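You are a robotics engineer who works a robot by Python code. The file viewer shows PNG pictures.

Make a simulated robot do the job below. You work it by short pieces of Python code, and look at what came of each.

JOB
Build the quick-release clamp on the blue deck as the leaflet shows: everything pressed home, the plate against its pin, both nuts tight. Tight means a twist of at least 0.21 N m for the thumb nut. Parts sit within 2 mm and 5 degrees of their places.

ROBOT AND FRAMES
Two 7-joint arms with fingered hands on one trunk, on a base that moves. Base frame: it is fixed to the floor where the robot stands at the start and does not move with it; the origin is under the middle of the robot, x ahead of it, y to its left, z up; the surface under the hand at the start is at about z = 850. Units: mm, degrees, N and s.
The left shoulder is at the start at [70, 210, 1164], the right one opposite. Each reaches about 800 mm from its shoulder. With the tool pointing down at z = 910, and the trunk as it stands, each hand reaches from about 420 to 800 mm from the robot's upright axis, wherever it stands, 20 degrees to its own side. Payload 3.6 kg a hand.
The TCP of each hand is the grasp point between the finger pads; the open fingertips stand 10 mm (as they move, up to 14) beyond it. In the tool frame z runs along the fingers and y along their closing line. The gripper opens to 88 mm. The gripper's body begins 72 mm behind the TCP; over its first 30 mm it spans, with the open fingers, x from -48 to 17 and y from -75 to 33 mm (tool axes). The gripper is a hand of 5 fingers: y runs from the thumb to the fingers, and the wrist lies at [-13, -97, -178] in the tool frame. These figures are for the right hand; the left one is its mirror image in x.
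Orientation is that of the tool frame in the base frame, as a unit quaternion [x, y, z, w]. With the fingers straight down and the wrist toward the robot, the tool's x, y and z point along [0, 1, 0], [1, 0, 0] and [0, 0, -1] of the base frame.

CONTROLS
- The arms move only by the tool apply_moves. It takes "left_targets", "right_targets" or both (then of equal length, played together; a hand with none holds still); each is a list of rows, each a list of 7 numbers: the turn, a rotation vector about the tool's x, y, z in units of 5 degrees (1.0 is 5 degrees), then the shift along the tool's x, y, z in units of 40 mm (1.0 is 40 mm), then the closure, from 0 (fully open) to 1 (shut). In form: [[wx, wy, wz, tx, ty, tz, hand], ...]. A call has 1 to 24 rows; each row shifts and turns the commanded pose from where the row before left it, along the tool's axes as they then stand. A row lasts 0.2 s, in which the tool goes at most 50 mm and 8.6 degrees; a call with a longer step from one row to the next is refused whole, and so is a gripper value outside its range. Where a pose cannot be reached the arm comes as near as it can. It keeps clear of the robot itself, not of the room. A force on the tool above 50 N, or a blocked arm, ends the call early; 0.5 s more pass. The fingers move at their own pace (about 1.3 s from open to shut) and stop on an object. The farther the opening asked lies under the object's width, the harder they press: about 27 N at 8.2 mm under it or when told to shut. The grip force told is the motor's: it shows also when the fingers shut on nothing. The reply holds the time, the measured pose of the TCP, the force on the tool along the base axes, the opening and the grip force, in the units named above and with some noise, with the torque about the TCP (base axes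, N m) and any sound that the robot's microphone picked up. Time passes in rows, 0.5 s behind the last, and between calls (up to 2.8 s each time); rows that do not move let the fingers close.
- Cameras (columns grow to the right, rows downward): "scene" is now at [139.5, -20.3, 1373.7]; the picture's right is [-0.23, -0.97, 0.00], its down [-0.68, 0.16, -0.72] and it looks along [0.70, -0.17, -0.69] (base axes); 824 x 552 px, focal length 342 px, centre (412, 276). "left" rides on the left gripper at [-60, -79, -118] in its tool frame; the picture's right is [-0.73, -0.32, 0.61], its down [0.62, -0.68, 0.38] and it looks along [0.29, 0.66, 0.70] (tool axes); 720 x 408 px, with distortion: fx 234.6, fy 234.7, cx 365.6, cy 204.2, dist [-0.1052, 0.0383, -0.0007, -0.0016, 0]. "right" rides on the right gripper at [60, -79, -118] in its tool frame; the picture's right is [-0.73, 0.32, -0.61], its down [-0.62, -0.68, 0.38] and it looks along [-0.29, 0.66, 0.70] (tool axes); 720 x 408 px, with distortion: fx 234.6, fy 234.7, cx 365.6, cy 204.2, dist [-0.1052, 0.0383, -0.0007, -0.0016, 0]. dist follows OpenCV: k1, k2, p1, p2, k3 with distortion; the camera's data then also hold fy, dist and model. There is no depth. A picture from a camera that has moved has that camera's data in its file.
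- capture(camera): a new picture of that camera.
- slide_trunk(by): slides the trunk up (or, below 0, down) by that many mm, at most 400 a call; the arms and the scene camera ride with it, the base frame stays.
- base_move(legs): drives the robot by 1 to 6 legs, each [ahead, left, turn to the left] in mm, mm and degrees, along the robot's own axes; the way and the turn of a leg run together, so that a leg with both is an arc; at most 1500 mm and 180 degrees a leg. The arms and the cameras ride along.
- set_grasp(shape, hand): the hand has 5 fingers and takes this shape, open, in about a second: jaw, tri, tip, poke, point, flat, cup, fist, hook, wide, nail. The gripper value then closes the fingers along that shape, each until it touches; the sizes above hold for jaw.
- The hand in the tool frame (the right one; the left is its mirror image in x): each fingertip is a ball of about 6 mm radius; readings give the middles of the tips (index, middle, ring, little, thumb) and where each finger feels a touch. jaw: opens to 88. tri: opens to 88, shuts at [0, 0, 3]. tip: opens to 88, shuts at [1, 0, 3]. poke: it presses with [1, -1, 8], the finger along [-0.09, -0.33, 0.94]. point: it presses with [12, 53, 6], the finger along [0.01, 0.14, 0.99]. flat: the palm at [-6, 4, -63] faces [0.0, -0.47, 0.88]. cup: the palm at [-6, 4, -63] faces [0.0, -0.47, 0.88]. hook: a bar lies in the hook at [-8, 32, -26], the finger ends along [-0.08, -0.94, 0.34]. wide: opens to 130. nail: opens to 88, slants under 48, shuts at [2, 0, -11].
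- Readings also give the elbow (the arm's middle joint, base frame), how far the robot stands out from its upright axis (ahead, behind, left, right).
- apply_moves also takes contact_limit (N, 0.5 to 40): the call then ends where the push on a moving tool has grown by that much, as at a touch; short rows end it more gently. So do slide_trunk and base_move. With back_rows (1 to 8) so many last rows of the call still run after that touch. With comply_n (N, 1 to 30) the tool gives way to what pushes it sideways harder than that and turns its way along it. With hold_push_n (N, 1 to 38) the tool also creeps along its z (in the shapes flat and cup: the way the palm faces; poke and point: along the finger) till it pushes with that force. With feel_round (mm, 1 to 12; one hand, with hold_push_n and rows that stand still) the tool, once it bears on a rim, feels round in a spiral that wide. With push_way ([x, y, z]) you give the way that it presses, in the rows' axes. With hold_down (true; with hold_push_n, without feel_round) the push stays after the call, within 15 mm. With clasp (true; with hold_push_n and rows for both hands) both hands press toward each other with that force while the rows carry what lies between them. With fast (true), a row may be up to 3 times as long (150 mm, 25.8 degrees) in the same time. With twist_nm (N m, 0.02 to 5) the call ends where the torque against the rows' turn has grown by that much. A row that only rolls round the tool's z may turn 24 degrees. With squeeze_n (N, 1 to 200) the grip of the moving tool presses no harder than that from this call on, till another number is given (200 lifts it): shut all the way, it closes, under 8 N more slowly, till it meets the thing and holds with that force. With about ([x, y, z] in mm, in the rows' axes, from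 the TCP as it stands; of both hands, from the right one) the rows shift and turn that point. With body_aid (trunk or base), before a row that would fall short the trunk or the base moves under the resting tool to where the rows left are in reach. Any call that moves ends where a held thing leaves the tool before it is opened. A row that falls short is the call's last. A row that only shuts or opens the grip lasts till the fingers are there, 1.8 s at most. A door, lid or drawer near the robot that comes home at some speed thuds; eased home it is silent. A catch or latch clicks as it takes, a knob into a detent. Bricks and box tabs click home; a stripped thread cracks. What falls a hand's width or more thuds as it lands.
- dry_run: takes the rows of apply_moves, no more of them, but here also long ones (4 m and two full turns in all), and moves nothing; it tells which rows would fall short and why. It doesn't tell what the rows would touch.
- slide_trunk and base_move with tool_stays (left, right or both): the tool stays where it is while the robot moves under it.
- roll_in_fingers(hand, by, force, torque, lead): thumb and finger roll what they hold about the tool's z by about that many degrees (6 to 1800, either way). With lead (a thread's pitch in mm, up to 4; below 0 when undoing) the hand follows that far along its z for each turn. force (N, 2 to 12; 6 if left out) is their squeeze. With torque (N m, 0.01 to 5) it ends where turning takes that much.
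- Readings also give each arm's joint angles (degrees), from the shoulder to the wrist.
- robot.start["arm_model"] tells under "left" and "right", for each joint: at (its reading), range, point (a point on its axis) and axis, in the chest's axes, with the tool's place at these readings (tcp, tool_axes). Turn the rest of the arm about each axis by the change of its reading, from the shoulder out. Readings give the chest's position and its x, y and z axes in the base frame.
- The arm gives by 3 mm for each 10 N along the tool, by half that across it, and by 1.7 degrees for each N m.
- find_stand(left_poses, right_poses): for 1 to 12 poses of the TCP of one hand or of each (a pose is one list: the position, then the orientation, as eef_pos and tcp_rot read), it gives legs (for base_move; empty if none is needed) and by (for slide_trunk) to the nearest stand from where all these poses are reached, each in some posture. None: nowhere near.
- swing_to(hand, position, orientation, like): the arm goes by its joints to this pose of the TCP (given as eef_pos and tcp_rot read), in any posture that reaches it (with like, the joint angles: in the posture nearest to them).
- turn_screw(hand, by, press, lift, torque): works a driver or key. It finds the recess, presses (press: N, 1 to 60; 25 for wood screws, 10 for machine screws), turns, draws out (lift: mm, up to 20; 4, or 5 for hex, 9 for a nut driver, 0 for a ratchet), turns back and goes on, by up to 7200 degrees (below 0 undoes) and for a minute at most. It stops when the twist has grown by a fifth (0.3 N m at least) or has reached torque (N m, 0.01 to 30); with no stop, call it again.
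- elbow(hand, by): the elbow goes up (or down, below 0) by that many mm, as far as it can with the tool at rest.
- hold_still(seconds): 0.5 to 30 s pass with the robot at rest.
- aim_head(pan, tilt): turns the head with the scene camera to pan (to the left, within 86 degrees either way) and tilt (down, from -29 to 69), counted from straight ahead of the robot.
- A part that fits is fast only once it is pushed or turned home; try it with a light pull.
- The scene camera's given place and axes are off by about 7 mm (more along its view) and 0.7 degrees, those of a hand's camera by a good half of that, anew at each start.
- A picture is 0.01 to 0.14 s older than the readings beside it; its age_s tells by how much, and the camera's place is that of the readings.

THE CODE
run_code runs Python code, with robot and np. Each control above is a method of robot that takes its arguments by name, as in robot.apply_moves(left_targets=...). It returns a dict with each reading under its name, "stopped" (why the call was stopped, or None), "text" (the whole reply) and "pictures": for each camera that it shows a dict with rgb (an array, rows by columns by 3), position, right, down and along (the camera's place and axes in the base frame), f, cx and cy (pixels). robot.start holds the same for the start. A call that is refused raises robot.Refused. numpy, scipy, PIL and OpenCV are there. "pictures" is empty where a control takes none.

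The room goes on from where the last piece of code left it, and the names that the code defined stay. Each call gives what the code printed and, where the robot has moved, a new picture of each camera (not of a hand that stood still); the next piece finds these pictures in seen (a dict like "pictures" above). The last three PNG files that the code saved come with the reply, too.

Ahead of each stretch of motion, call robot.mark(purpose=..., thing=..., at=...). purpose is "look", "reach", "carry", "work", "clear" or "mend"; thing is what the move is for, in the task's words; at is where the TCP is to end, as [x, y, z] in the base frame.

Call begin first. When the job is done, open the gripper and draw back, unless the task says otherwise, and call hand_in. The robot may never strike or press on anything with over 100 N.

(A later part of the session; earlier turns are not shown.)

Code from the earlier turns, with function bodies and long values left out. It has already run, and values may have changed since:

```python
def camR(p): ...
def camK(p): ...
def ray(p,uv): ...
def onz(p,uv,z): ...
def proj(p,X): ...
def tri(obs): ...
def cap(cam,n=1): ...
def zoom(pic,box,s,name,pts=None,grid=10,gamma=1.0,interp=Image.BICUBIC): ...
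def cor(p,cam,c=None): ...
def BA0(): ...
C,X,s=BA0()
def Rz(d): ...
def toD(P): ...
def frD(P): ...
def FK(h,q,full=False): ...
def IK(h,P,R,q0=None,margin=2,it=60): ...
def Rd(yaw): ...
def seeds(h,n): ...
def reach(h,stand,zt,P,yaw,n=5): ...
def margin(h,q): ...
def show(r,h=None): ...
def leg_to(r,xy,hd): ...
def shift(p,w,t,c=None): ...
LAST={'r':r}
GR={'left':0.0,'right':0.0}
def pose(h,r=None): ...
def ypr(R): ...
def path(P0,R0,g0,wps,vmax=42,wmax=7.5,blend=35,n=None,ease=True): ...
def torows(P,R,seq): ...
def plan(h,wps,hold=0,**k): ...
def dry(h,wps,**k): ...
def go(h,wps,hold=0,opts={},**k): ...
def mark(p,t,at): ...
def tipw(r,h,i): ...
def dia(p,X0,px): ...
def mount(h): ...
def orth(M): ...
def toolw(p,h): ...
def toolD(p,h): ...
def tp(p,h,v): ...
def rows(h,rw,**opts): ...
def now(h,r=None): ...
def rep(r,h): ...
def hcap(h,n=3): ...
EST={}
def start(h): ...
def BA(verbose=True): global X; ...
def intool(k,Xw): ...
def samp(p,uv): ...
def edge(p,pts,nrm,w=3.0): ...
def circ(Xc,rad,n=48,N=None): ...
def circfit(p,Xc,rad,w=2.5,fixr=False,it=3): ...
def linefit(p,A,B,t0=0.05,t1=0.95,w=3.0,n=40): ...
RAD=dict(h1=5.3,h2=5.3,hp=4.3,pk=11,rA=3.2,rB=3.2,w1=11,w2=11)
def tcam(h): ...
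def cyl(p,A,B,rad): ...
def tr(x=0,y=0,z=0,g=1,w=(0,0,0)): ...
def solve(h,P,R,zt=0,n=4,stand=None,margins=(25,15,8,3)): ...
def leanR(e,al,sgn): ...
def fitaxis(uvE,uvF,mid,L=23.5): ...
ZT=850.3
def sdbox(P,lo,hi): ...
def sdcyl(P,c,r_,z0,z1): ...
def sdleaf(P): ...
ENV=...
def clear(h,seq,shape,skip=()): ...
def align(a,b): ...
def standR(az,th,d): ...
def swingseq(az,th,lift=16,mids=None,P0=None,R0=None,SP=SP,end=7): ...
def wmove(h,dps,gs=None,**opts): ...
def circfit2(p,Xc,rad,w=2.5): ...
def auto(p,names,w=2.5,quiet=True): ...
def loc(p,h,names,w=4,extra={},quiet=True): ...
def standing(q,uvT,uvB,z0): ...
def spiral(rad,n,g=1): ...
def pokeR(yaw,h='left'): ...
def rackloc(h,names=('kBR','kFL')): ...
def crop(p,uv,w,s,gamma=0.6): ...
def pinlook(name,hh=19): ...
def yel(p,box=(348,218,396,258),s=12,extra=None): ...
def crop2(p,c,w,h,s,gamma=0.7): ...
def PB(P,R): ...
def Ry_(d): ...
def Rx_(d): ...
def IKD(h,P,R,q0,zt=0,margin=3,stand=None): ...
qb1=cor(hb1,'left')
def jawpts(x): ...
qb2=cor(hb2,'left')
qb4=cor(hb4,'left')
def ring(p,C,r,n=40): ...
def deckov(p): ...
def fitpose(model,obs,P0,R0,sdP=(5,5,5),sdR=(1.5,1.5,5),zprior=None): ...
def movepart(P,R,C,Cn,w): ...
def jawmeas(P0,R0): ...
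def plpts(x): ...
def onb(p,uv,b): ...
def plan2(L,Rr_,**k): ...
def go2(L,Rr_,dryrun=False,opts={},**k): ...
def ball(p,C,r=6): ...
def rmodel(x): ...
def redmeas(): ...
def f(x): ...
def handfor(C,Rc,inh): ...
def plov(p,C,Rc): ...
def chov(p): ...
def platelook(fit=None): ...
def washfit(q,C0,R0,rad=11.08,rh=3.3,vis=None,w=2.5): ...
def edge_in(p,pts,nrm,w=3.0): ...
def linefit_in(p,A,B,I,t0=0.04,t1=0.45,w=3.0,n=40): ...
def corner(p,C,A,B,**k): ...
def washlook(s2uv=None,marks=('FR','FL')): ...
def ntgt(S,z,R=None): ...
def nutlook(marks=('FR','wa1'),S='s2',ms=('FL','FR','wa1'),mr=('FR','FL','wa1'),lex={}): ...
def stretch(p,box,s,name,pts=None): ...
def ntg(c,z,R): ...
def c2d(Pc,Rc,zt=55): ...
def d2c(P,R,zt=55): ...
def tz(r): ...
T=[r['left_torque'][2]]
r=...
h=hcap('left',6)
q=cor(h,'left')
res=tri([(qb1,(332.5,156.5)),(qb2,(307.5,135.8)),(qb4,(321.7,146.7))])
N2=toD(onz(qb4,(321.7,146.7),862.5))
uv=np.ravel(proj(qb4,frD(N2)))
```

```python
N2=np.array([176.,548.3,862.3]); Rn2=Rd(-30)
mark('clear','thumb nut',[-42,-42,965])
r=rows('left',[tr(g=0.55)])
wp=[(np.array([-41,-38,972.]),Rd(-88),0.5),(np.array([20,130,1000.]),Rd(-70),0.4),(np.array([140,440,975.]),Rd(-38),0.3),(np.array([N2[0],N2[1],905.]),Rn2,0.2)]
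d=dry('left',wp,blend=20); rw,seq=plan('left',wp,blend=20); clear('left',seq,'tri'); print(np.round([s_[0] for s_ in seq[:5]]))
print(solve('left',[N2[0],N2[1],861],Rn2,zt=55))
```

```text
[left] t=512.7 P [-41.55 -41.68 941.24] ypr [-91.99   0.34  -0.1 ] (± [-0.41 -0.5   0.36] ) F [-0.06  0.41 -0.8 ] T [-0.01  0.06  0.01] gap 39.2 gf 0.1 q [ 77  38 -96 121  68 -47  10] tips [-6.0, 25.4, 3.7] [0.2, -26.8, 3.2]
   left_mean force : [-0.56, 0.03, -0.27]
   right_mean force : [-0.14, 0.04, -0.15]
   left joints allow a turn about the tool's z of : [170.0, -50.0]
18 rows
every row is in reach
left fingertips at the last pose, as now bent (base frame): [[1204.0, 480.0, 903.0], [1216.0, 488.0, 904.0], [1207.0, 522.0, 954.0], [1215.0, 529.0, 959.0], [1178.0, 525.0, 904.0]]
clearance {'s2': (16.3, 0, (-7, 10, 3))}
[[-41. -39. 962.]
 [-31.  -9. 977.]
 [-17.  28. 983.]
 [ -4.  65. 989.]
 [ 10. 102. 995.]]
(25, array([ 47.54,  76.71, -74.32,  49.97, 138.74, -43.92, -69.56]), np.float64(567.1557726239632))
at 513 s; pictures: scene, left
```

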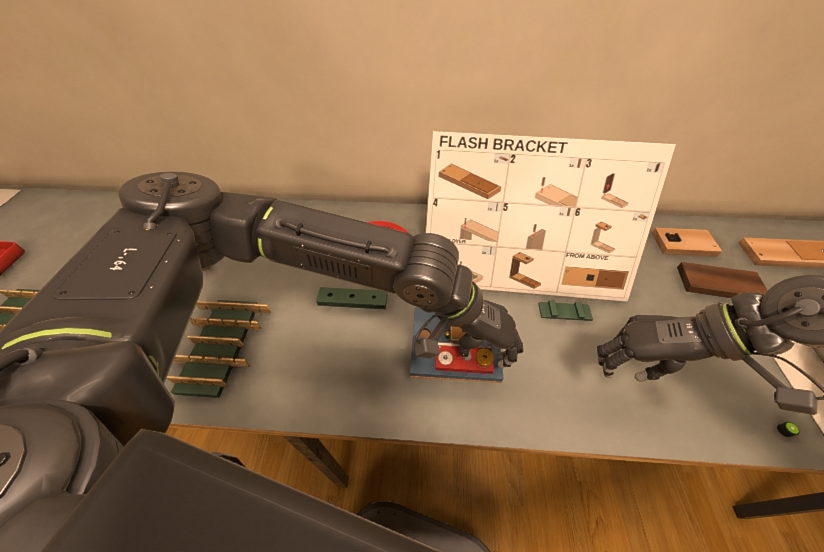

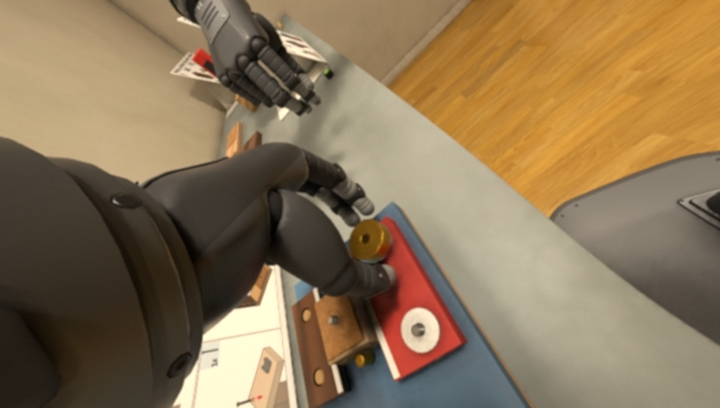

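```python
wp[0]=(np.array([-41.5,-41.5,980.]),Rd(-89),0.5)
mark('reach','thumb nut',[N2[0],N2[1],861])
r=go('left',wp,blend=16)
r=robot.set_grasp(shape='tip',hand='left'); GR['left']=0; rep(r,'left')
hl=hcap('left',8); ql=cor(hl,'left'); PL,RL=toolD(hl,'left')
uv,Xc,r_,e=circfit(ql,frD(N2),13.8,5); print(uv,toD(Xc),r_,e)
zoom(ql,(uv[0]-40,uv[1]-40,uv[0]+40,uv[1]+40),10,'a.png',gamma=0.7,pts=[ring(ql,Xc,r_)])
```

```text
[left] t=517.6 P [179.03 545.54 905.67] ypr [-30.26  -0.29  -0.24] (± [-0.27 -0.83  0.43] ) F [-0.44 -1.04  0.1 ] T [-0.01  0.02  0.01] gap 70.7 gf 0.0 q [ 68  81 -96  56 141 -43 -66] tips [-7.3, 41.2, 4.2] [-0.3, -41.6, 2.9]
   left joints allow a turn about the tool's z of : [20.0, -20.0]
[left] t=518.5 P [179.12 545.48 905.69] ypr [-30.23  -0.35  -0.26] (± [-0.22 -0.83  0.41] ) F [0.37 0.15 0.7 ] T [-0.01  0.03 -0.03] gap 83.5 gf 0.1 q [ 68  81 -96  56 141 -43 -67] tips [0.0, 50.9, 1.9] [0.1, -50.1, 1.5]
[401.91 260.61] [175.2  548.82 862.3 ] 13.797270388644554 0.17404038200125754
at 519 s; pictures: scene, left, a.png
```

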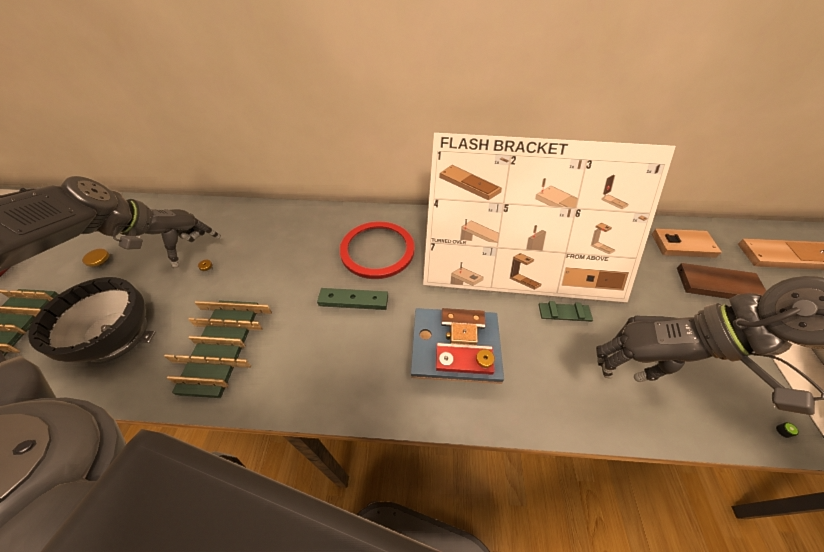

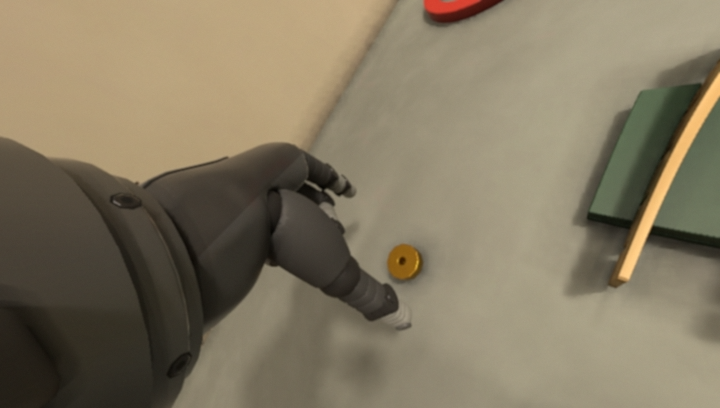

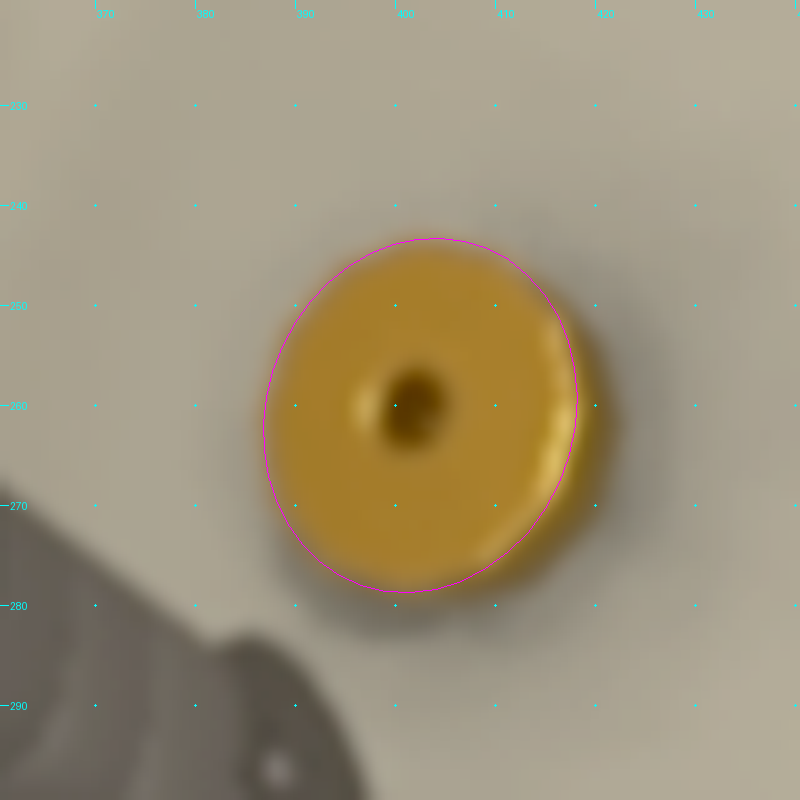

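```python
N2=toD(Xc); t=N2-Rn2@np.array([0.3,0,0]); t[2]=864
wp=[(np.r_[t[:2],882],Rn2,0.5),(t,Rn2,0.56)]
EST['left']=(PL,now('left')[1])
r=go('left',wp,vmax=13,blend=5)
hl2_=hcap('left',8); ql2=cor(hl2_,'left'); PL2,RL2=toolD(hl2_,'left'); print(PL2)
uv2,Xc2,r_,e=circfit(ql2,frD(N2),13.8,3); print(uv2,toD(Xc2),r_,e, RL2.T@(toD(Xc2)-PL2))
res=tri([(ql,uv),(ql2,uv2)]); print(toD(res[0]),res[1])
zoom(ql2,(330,200,410,290),10,'a.png',gamma=0.7,pts=[ring(ql2,Xc2,r_)])
```

```text
[left] t=520.1 P [174.07 548.41 864.83] ypr [-30.23   0.01   0.09] (± [ 0.6  -0.5   0.37] ) F [-0.93  1.24  0.4 ] T [-0.02  0.    0.01] gap 38.3 gf 0.0 q [ 60  78 -94  51 150 -41 -75] tips [0.0, 25.4, 2.2] [0.3, -25.8, 1.8]
   left joints allow a turn about the tool's z of : [20.0, -20.0]
[174.07 548.41 864.83]
[368.13 239.8 ] [175.26 548.67 862.3 ] 13.90616077931444 0.10722775728869278 [0.82 0.9  2.53]
[175.05 548.73 862.54] [array([ 0. , -0.1]), array([-0.1,  0.1])]
at 520 s; pictures: scene, left, a.png
```

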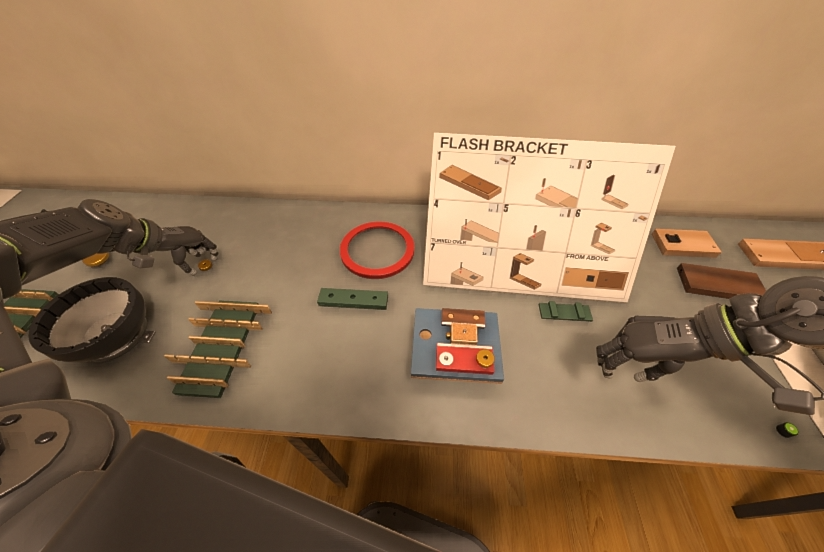

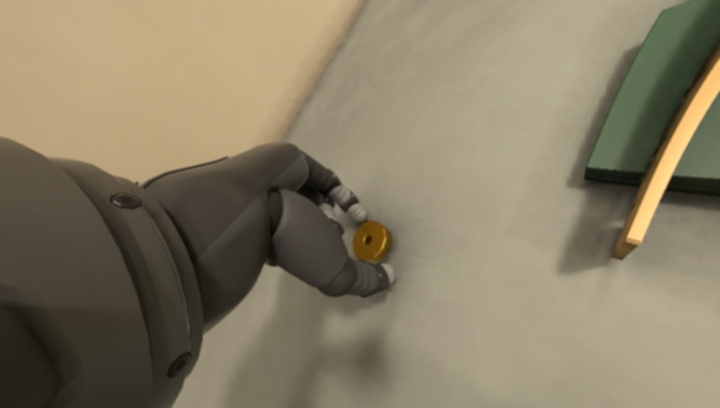

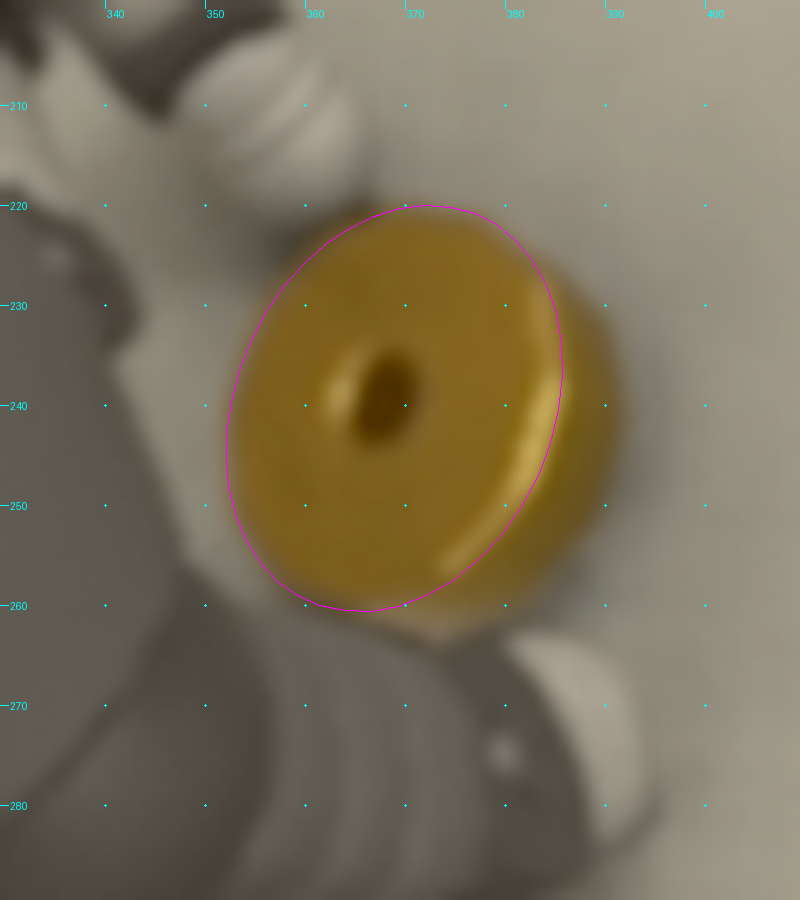

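```python
r=rows('left',[tr(x=0.1,y=0.3,z=3.2,g=0.60),tr(g=1)],squeeze_n=7)
hl3_=hcap('left',8); ql3=cor(hl3_,'left'); PL3,RL3=toolD(hl3_,'left')
uv,Xc,r_,e=circfit(ql3,frD(PL3+RL3@[0.7,0.3,-1.1]),13.8,2.5); print(uv,toD(Xc),r_,e, RL3.T@(toD(Xc)-PL3))
zoom(ql3,(330,200,410,290),10,'a.png',gamma=0.7,pts=[ring(ql3,Xc,r_)])
if r['left_finger_gap']>20:
    mark('carry','thumb nut',[-43.6,18.7,954])
    r=wmove('left',[[0,0,6],[0,0,18]])
    hl4_=hcap('left',8); ql4=cor(hl4_,'left'); PL4,RL4=toolD(hl4_,'left')
    uv,Xc,r_,e=circfit(ql4,frD(PL4+RL4@[0.7,0.3,-1.1]),13.8,2.5); print(uv,toD(Xc),r_,e, RL4.T@(toD(Xc)-PL4))
    zoom(ql4,(330,200,410,290),10,'b.png',gamma=0.7,pts=[ring(ql4,Xc,r_)])
```

```text
[left] t=521.9 P [174.47 548.9  860.86] ypr [-30.24   0.01   0.14] (± [-0.   -1.29  0.54] ) F [0.84 0.34 0.  ] T [-0.01 -0.    0.  ] gap 22.2 gf 7.2 q [ 59  77 -94  50 150 -41 -75] tips [-1.7, 17.2, 3.6] [-0.1, -16.9, 2.0]
   left_touch : [[0.4, 13.5, 3.5], None, None, None, [-1.0, -13.2, 2.6]]
   left joints allow a turn about the tool's z of : [20.0, -20.0]
[365.51 239.21] [174.75 549.44 861.97] 13.96806843009781 0.06305118320956404 [ 0.61 -0.03 -1.1 ]
[left] t=522.9 P [172.74 550.07 878.77] ypr [-30.15   0.09   0.15] (± [ 0.03 -0.66  0.53] ) F [ 0.15  0.17 -0.5 ] T [-0.02 -0.04  0.01] gap 21.2 gf 6.8 q [ 62  79 -94  53 146 -42 -72] tips [0.0, 17.2, 3.1] [-0.1, -16.9, 2.0]
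   left_touch : [[0.0, 12.6, 2.8], None, None, None, [-0.7, -12.9, 1.6]]
   left joints allow a turn about the tool's z of : [20.0, -20.0]
[365.41 239.62] [172.93 550.88 879.87] 13.824129444586887 0.09403182163752552 [ 0.79 -0.24 -1.1 ]
at 523 s; pictures: scene, left, a.png, b.png
```

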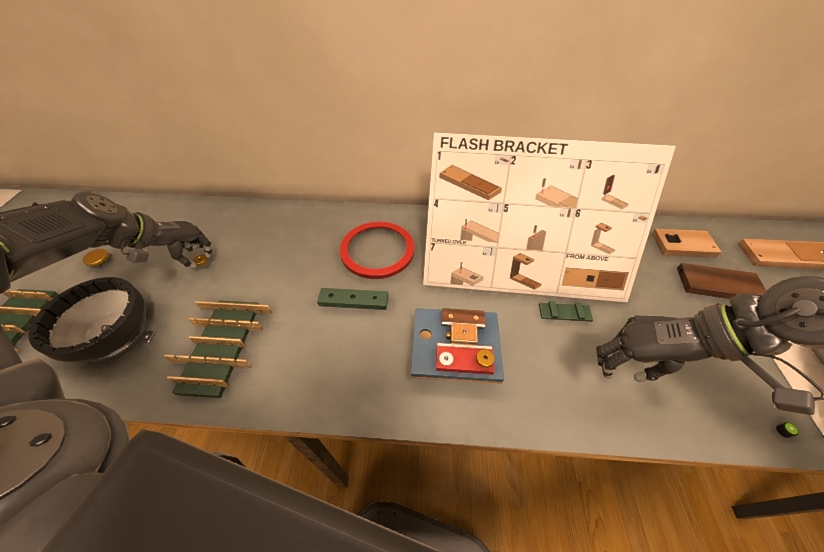

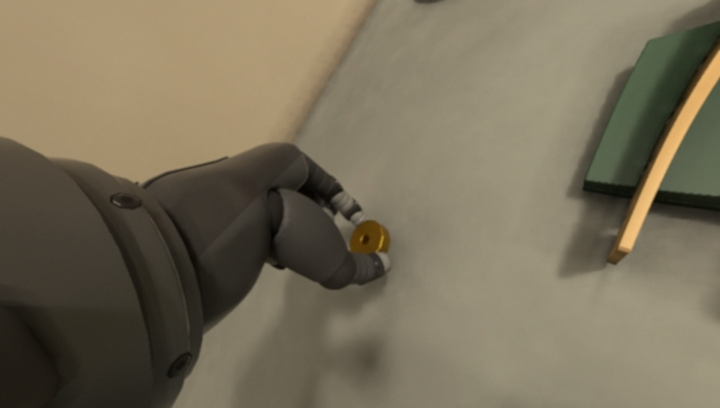

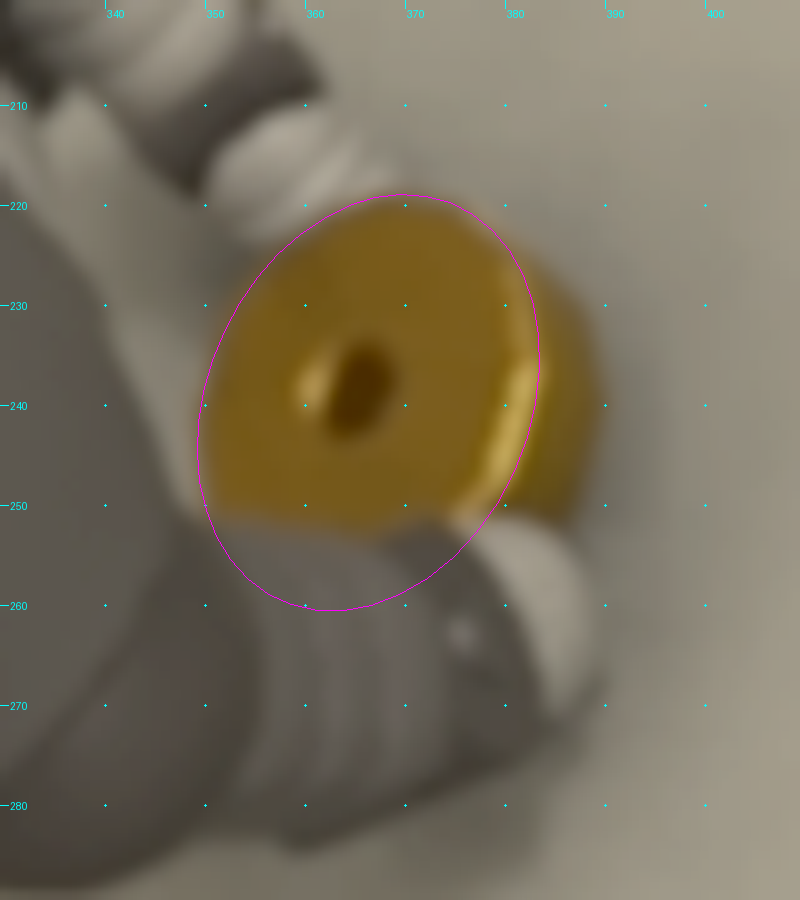

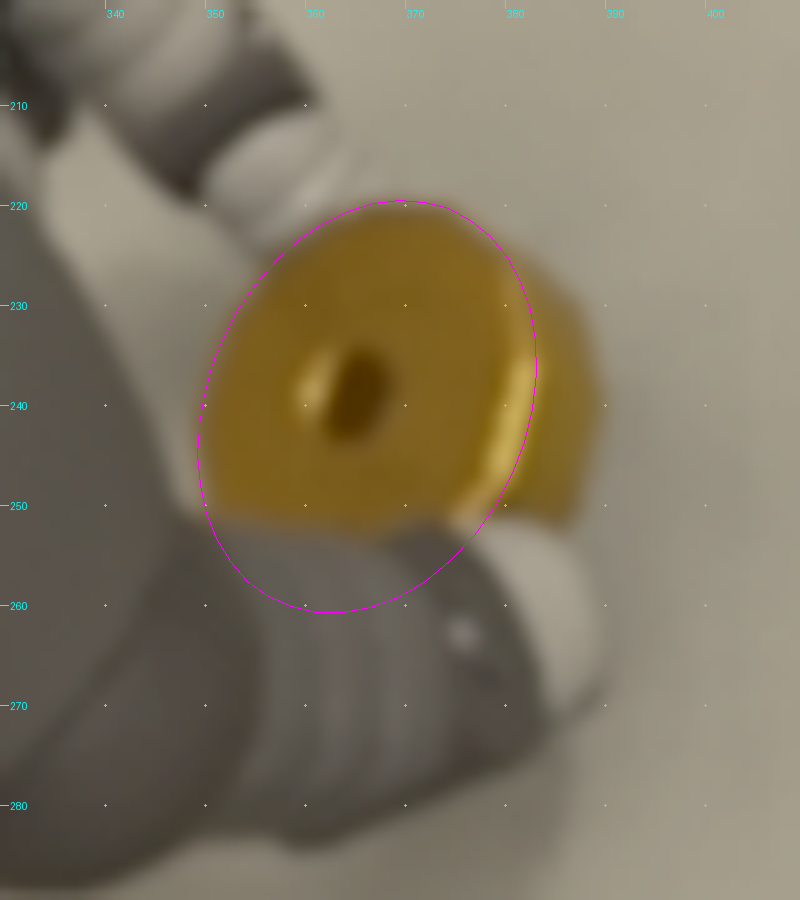

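```python
NinH=np.array([0.75,-0.1,-1.1]); Rn1=Rd(-90)
S1c=np.array([-42.87,18.15])
tgt=ntgt(S1c,953.5)
wp=[(np.array([165,530,935.]),Rd(-32),1),(np.array([120,400,980.]),Rd(-45),1),(np.array([-25,110,985.]),Rd(-84),1),(tgt+[0,6,16],Rn1,1),(tgt,Rn1,1)]
d=dry('left',wp,vmax=40,blend=25); rw,seq=plan('left',wp,vmax=40,blend=25); clear('left',seq,'tip',skip=('nut1',)); print(np.round([s_[0] for s_ in seq[-4:]]))
if 'every row is in reach' in d['text']:
    mark('carry','thumb nut',tgt)
    r=go('left',wp,vmax=40,blend=25)
    h=hcap('left',6); q,P,R=loc(h,'left',['FR','FL','pk'],w=5); print(P,q['obs'])
```

```text
17 rows
every row is in reach
left fingertips at the last pose, as now bent (base frame): [[787.0, 79.0, 950.0], [801.0, 94.0, 1002.0], [815.0, 92.0, 1007.0], [825.0, 88.0, 1011.0], [800.0, 110.0, 951.0]]
clearance {'s1': (8.5, 16, (0, 10, 3))}
[[-26. 101. 983.]
 [-35.  63. 977.]
 [-43.  26. 968.]
 [-44.  18. 954.]]
[left] t=527.8 P [-41.19  17.41 953.57] ypr [-89.67  -0.03  -0.08] (± [-0.21 -0.4   0.43] ) F [ 0.11 -0.82 -1.  ] T [-0.03 -0.01  0.  ] gap 20.0 gf 7.0 q [ 73  51 -92 129  69 -48   5] tips [0.6, 15.5, 2.7] [0.1, -18.0, 3.1]
   left_touch : [[0.2, 12.0, 3.2], None, None, None, [-0.3, -13.8, 3.4]]
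   left joints allow a turn about the tool's z of : [180.0, -50.0]
fail FR
fail FR
loc ['FL', 'pk'] shift [-0.04 -0.15 -0.2 ] res 0.14
[-41.22  17.27 953.36] {'FL': (np.float64(461.60946149856693), np.float64(303.3887986361174)), 'pk': (np.float64(363.9247410644964), np.float64(326.2374285597093))}
at 528 s; pictures: scene, left
```

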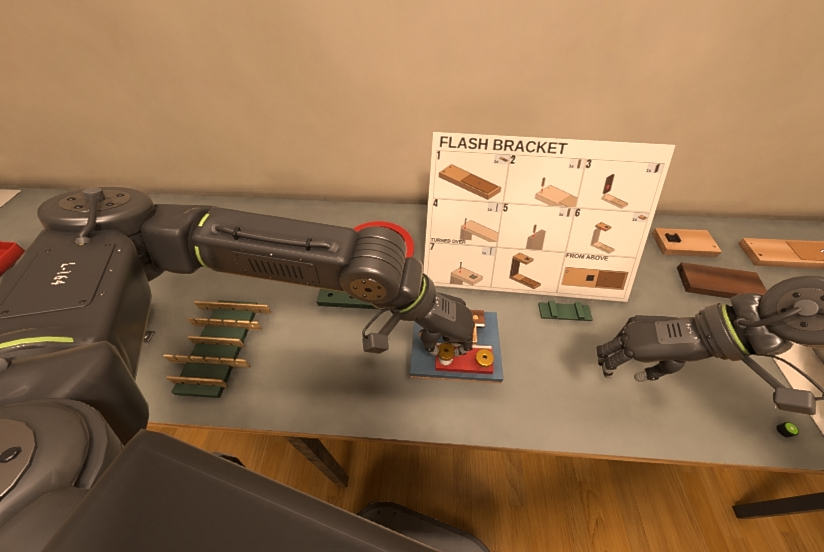

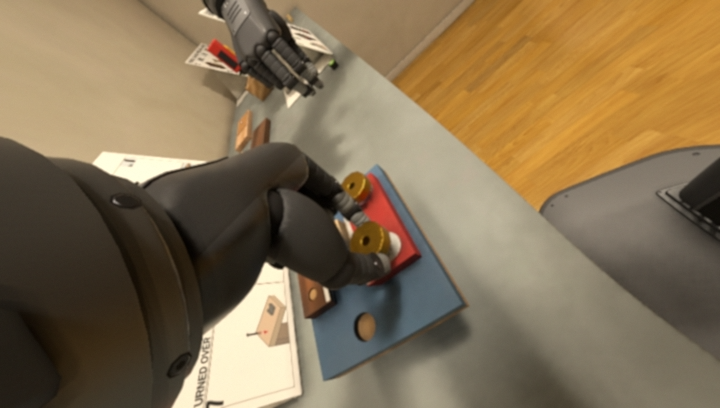

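```python
X['n1']=frD([-42.4,-41.9,944.55]); RAD['n1']=13.8
def nl2(): return nutlook(marks=('FL','BL','pk'),S='s1',ms=('FL','FR','BR','n1'),mr=('FR','FL'))
q,qs,qr,P,R=nl2()
```

```text
loc ['FL', 'BL', 'pk'] shift [ 0.04 -0.21 -0.48] res 0.14
fail BR
fail BR
loc ['FL', 'FR', 'n1'] shift [ 0.1  -0.03  0.2 ] res 0.12
loc ['FR', 'FL'] shift [-0.17  0.6   0.42] res 0.22
  nut [-40.19  18.15 954.18] [365.54 240.63] 0.11
  nut [-43.49  18.76 954.18] [445.43 351.85] 0.25
  nut [-40.43  16.54 954.18] [398.03  91.81] 0.08
hand [-41.16  17.2  953.08] [-89.56   0.02  -0.04] nut by model [-40.41  17.31 954.18] tri [-40.86  18.21 953.27] stud [-42.87  18.39 937.89]
at 528 s; pictures: a.png
```

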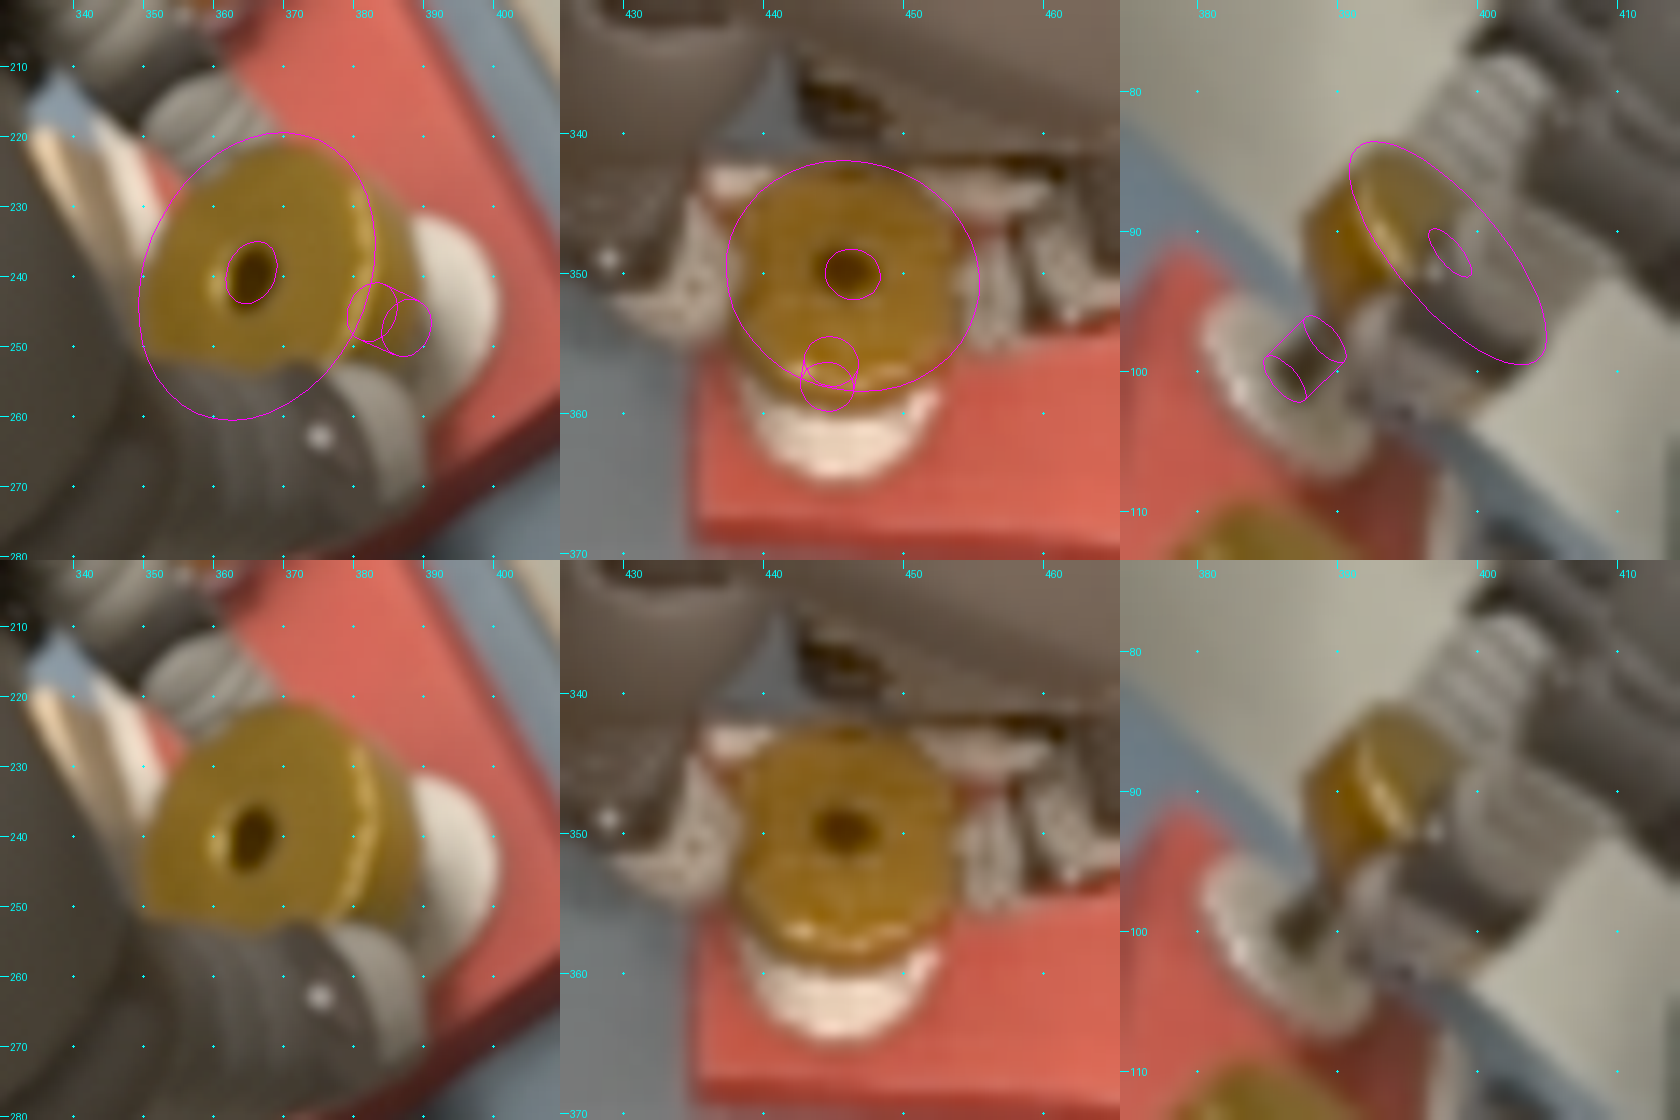

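```python
res=tri([(q,(365.54,240.63)),(qs,(445.85,350.0)),(qr,(398.0,91.8))]); C=toD(res[0]); print(C,res[1],R.T@(C-P))
for z_ in (953.5,954,954.5): print(toD(onz(q,(365.54,240.63),z_)),toD(onz(qs,(445.85,350.0),z_)))
uv,Xc,r_,e=circfit(q,X['wa1'],11.1,2,fixr=True); print('washer in left',toD(Xc),e)
```

```text
[-40.03  17.97 953.66] [array([0.2, 0.1]), array([ 0.1, -0. ]), array([ 0.1, -0. ])] [ 1.14 -0.76 -0.58]
[-39.84  17.66 953.5 ] [-39.99  18.11 953.5 ]
[-40.1   18.02 954.  ] [-40.24  18.15 954.  ]
[-40.36  18.38 954.5 ] [-40.5   18.18 954.5 ]
washer in left [-42.59  17.36 931.7 ] 0.07477516031812673
at 528 s; pictures: none, as the robot has not moved
```

```python
NinH=np.array([1.05,-0.8,-0.8])
r=wmove('left',[[-2.7,0.1,-1.8],[-2.7,0.1,-3.6]])
q,qs,qr,P,R=nl2()
```

```text
[left] t=528.6 P [-44.25  17.53 950.17] ypr [-89.71  -0.05  -0.08] (± [-0.66 -0.1   0.53] ) F [-0.39 -0.37 -0.7 ] T [-0.02  0.02 -0.02] gap 20.0 gf 7.0 q [ 73  51 -92 130  68 -48   6] tips [0.6, 15.5, 2.7] [0.1, -18.0, 3.1]
   left_touch : [[0.5, 12.2, 2.7], None, None, None, [0.0, -14.7, 2.9]]
   left joints allow a turn about the tool's z of : [190.0, -50.0]
loc ['FL', 'BL', 'pk'] shift [ 0.09 -0.23  0.03] res 0.26
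fail BR
fail BR
loc ['FL', 'FR', 'n1'] shift [0.12 0.01 0.18] res 0.12
loc ['FR', 'FL'] shift [-0.45  0.66  0.52] res 0.11
  nut [-43.02  18.13 951.  ] [365.62 240.63] 0.1
  nut [-43.47  17.89 951.  ] [445.97 352.8 ] 0.21
  nut [-43.48  17.71 951.  ] [395.14  91.96] 0.05
hand [-44.09  17.36 950.2 ] [-89.62  -0.02  -0.08] nut by model [-43.05  18.17 951.  ] tri [-43.25  18.   950.87] stud [-42.87  18.39 937.89]
at 529 s; pictures: scene, left, a.png
```

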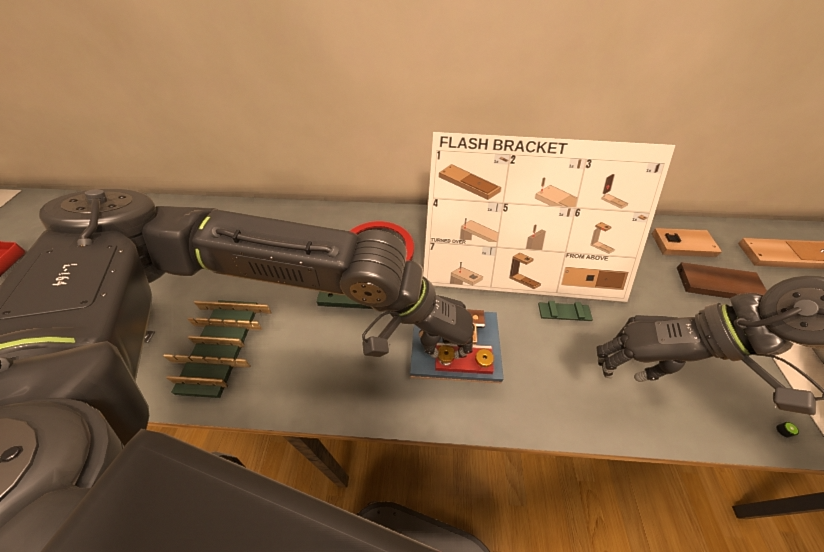

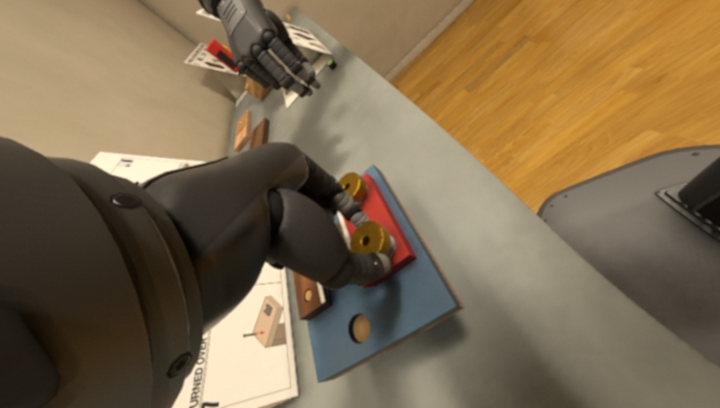

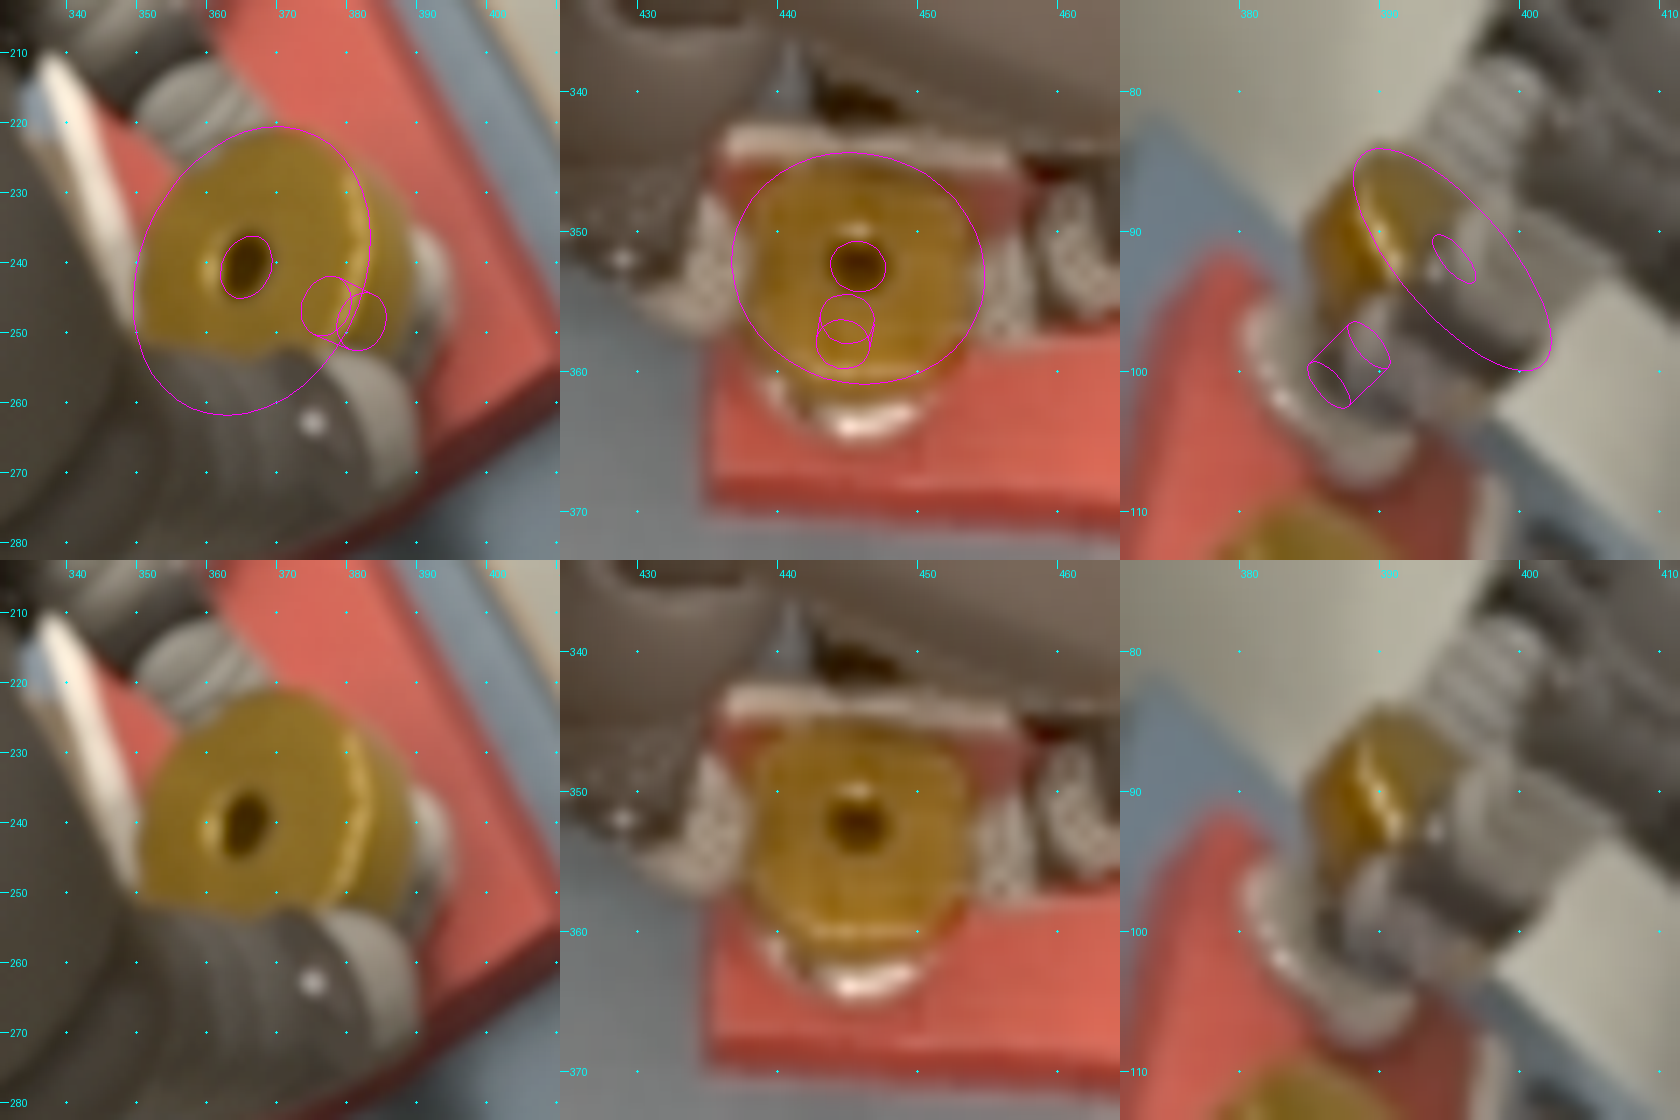

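```python
r=wmove('left',[[0.25,0.05,-1.8]])
r=rows('left',[tr()]*6,hold_push_n=1.5)
q,qs,qr,P,R=nl2()
```

```text
[left] t=529.1 P [-43.34  17.64 947.88] ypr [-89.78  -0.09  -0.14] (± [-0.35 -0.58  0.62] ) F [-1.84  0.02 -0.8 ] T [-0.04  0.01  0.01] gap 19.9 gf 7.0 q [ 72  51 -92 129  68 -48   5] tips [0.6, 15.5, 2.7] [0.1, -18.0, 3.1]
   left_touch : [[-0.5, 12.7, 3.5], None, None, None, [-0.4, -12.3, 2.6]]
   left joints allow a turn about the tool's z of : [190.0, -50.0]
[left] t=530.4 P [-43.35  17.77 947.38] ypr [-89.71  -0.07  -0.09] (± [-0.37 -0.62  0.62] ) F [0.17 0.39 0.3 ] T [ 0.02 -0.    0.01] gap 21.0 gf 7.3 q [ 72  51 -92 130  68 -48   6] tips [-1.5, 16.5, 2.8] [0.1, -18.0, 3.1]
   left_mean force : [-0.37, 0.26, 0.59]
   left_touch : [[0.5, 13.2, 2.8], None, None, None, [0.6, -13.1, 2.9]]
   right_mean force : [-0.04, 0.23, 0.06]
   left joints allow a turn about the tool's z of : [190.0, -50.0]
loc ['FL', 'BL', 'pk'] shift [-0.18 -0.21  0.21] res 0.22
fail FR
fail BR
fail BR
loc ['FL', 'FR', 'n1'] shift [ 0.14 -0.    0.21] res 0.12
loc ['FR', 'FL'] shift [-0.41  0.65  0.44] res 0.14
  nut [-42.57  17.84 948.39] [365.56 239.86] 0.12
  nut [-42.67  17.89 948.39] [445.83 353.12] 0.14
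  nut [-42.69  18.55 948.39] [394.35  93.08] 0.07
hand [-43.48  17.58 947.6 ] [-89.63  -0.04  -0.09] nut by model [-42.43  18.39 948.39] tri [-42.79  17.97 948.64] stud [-42.87  18.39 937.89]
at 530 s; pictures: scene, a.png
```

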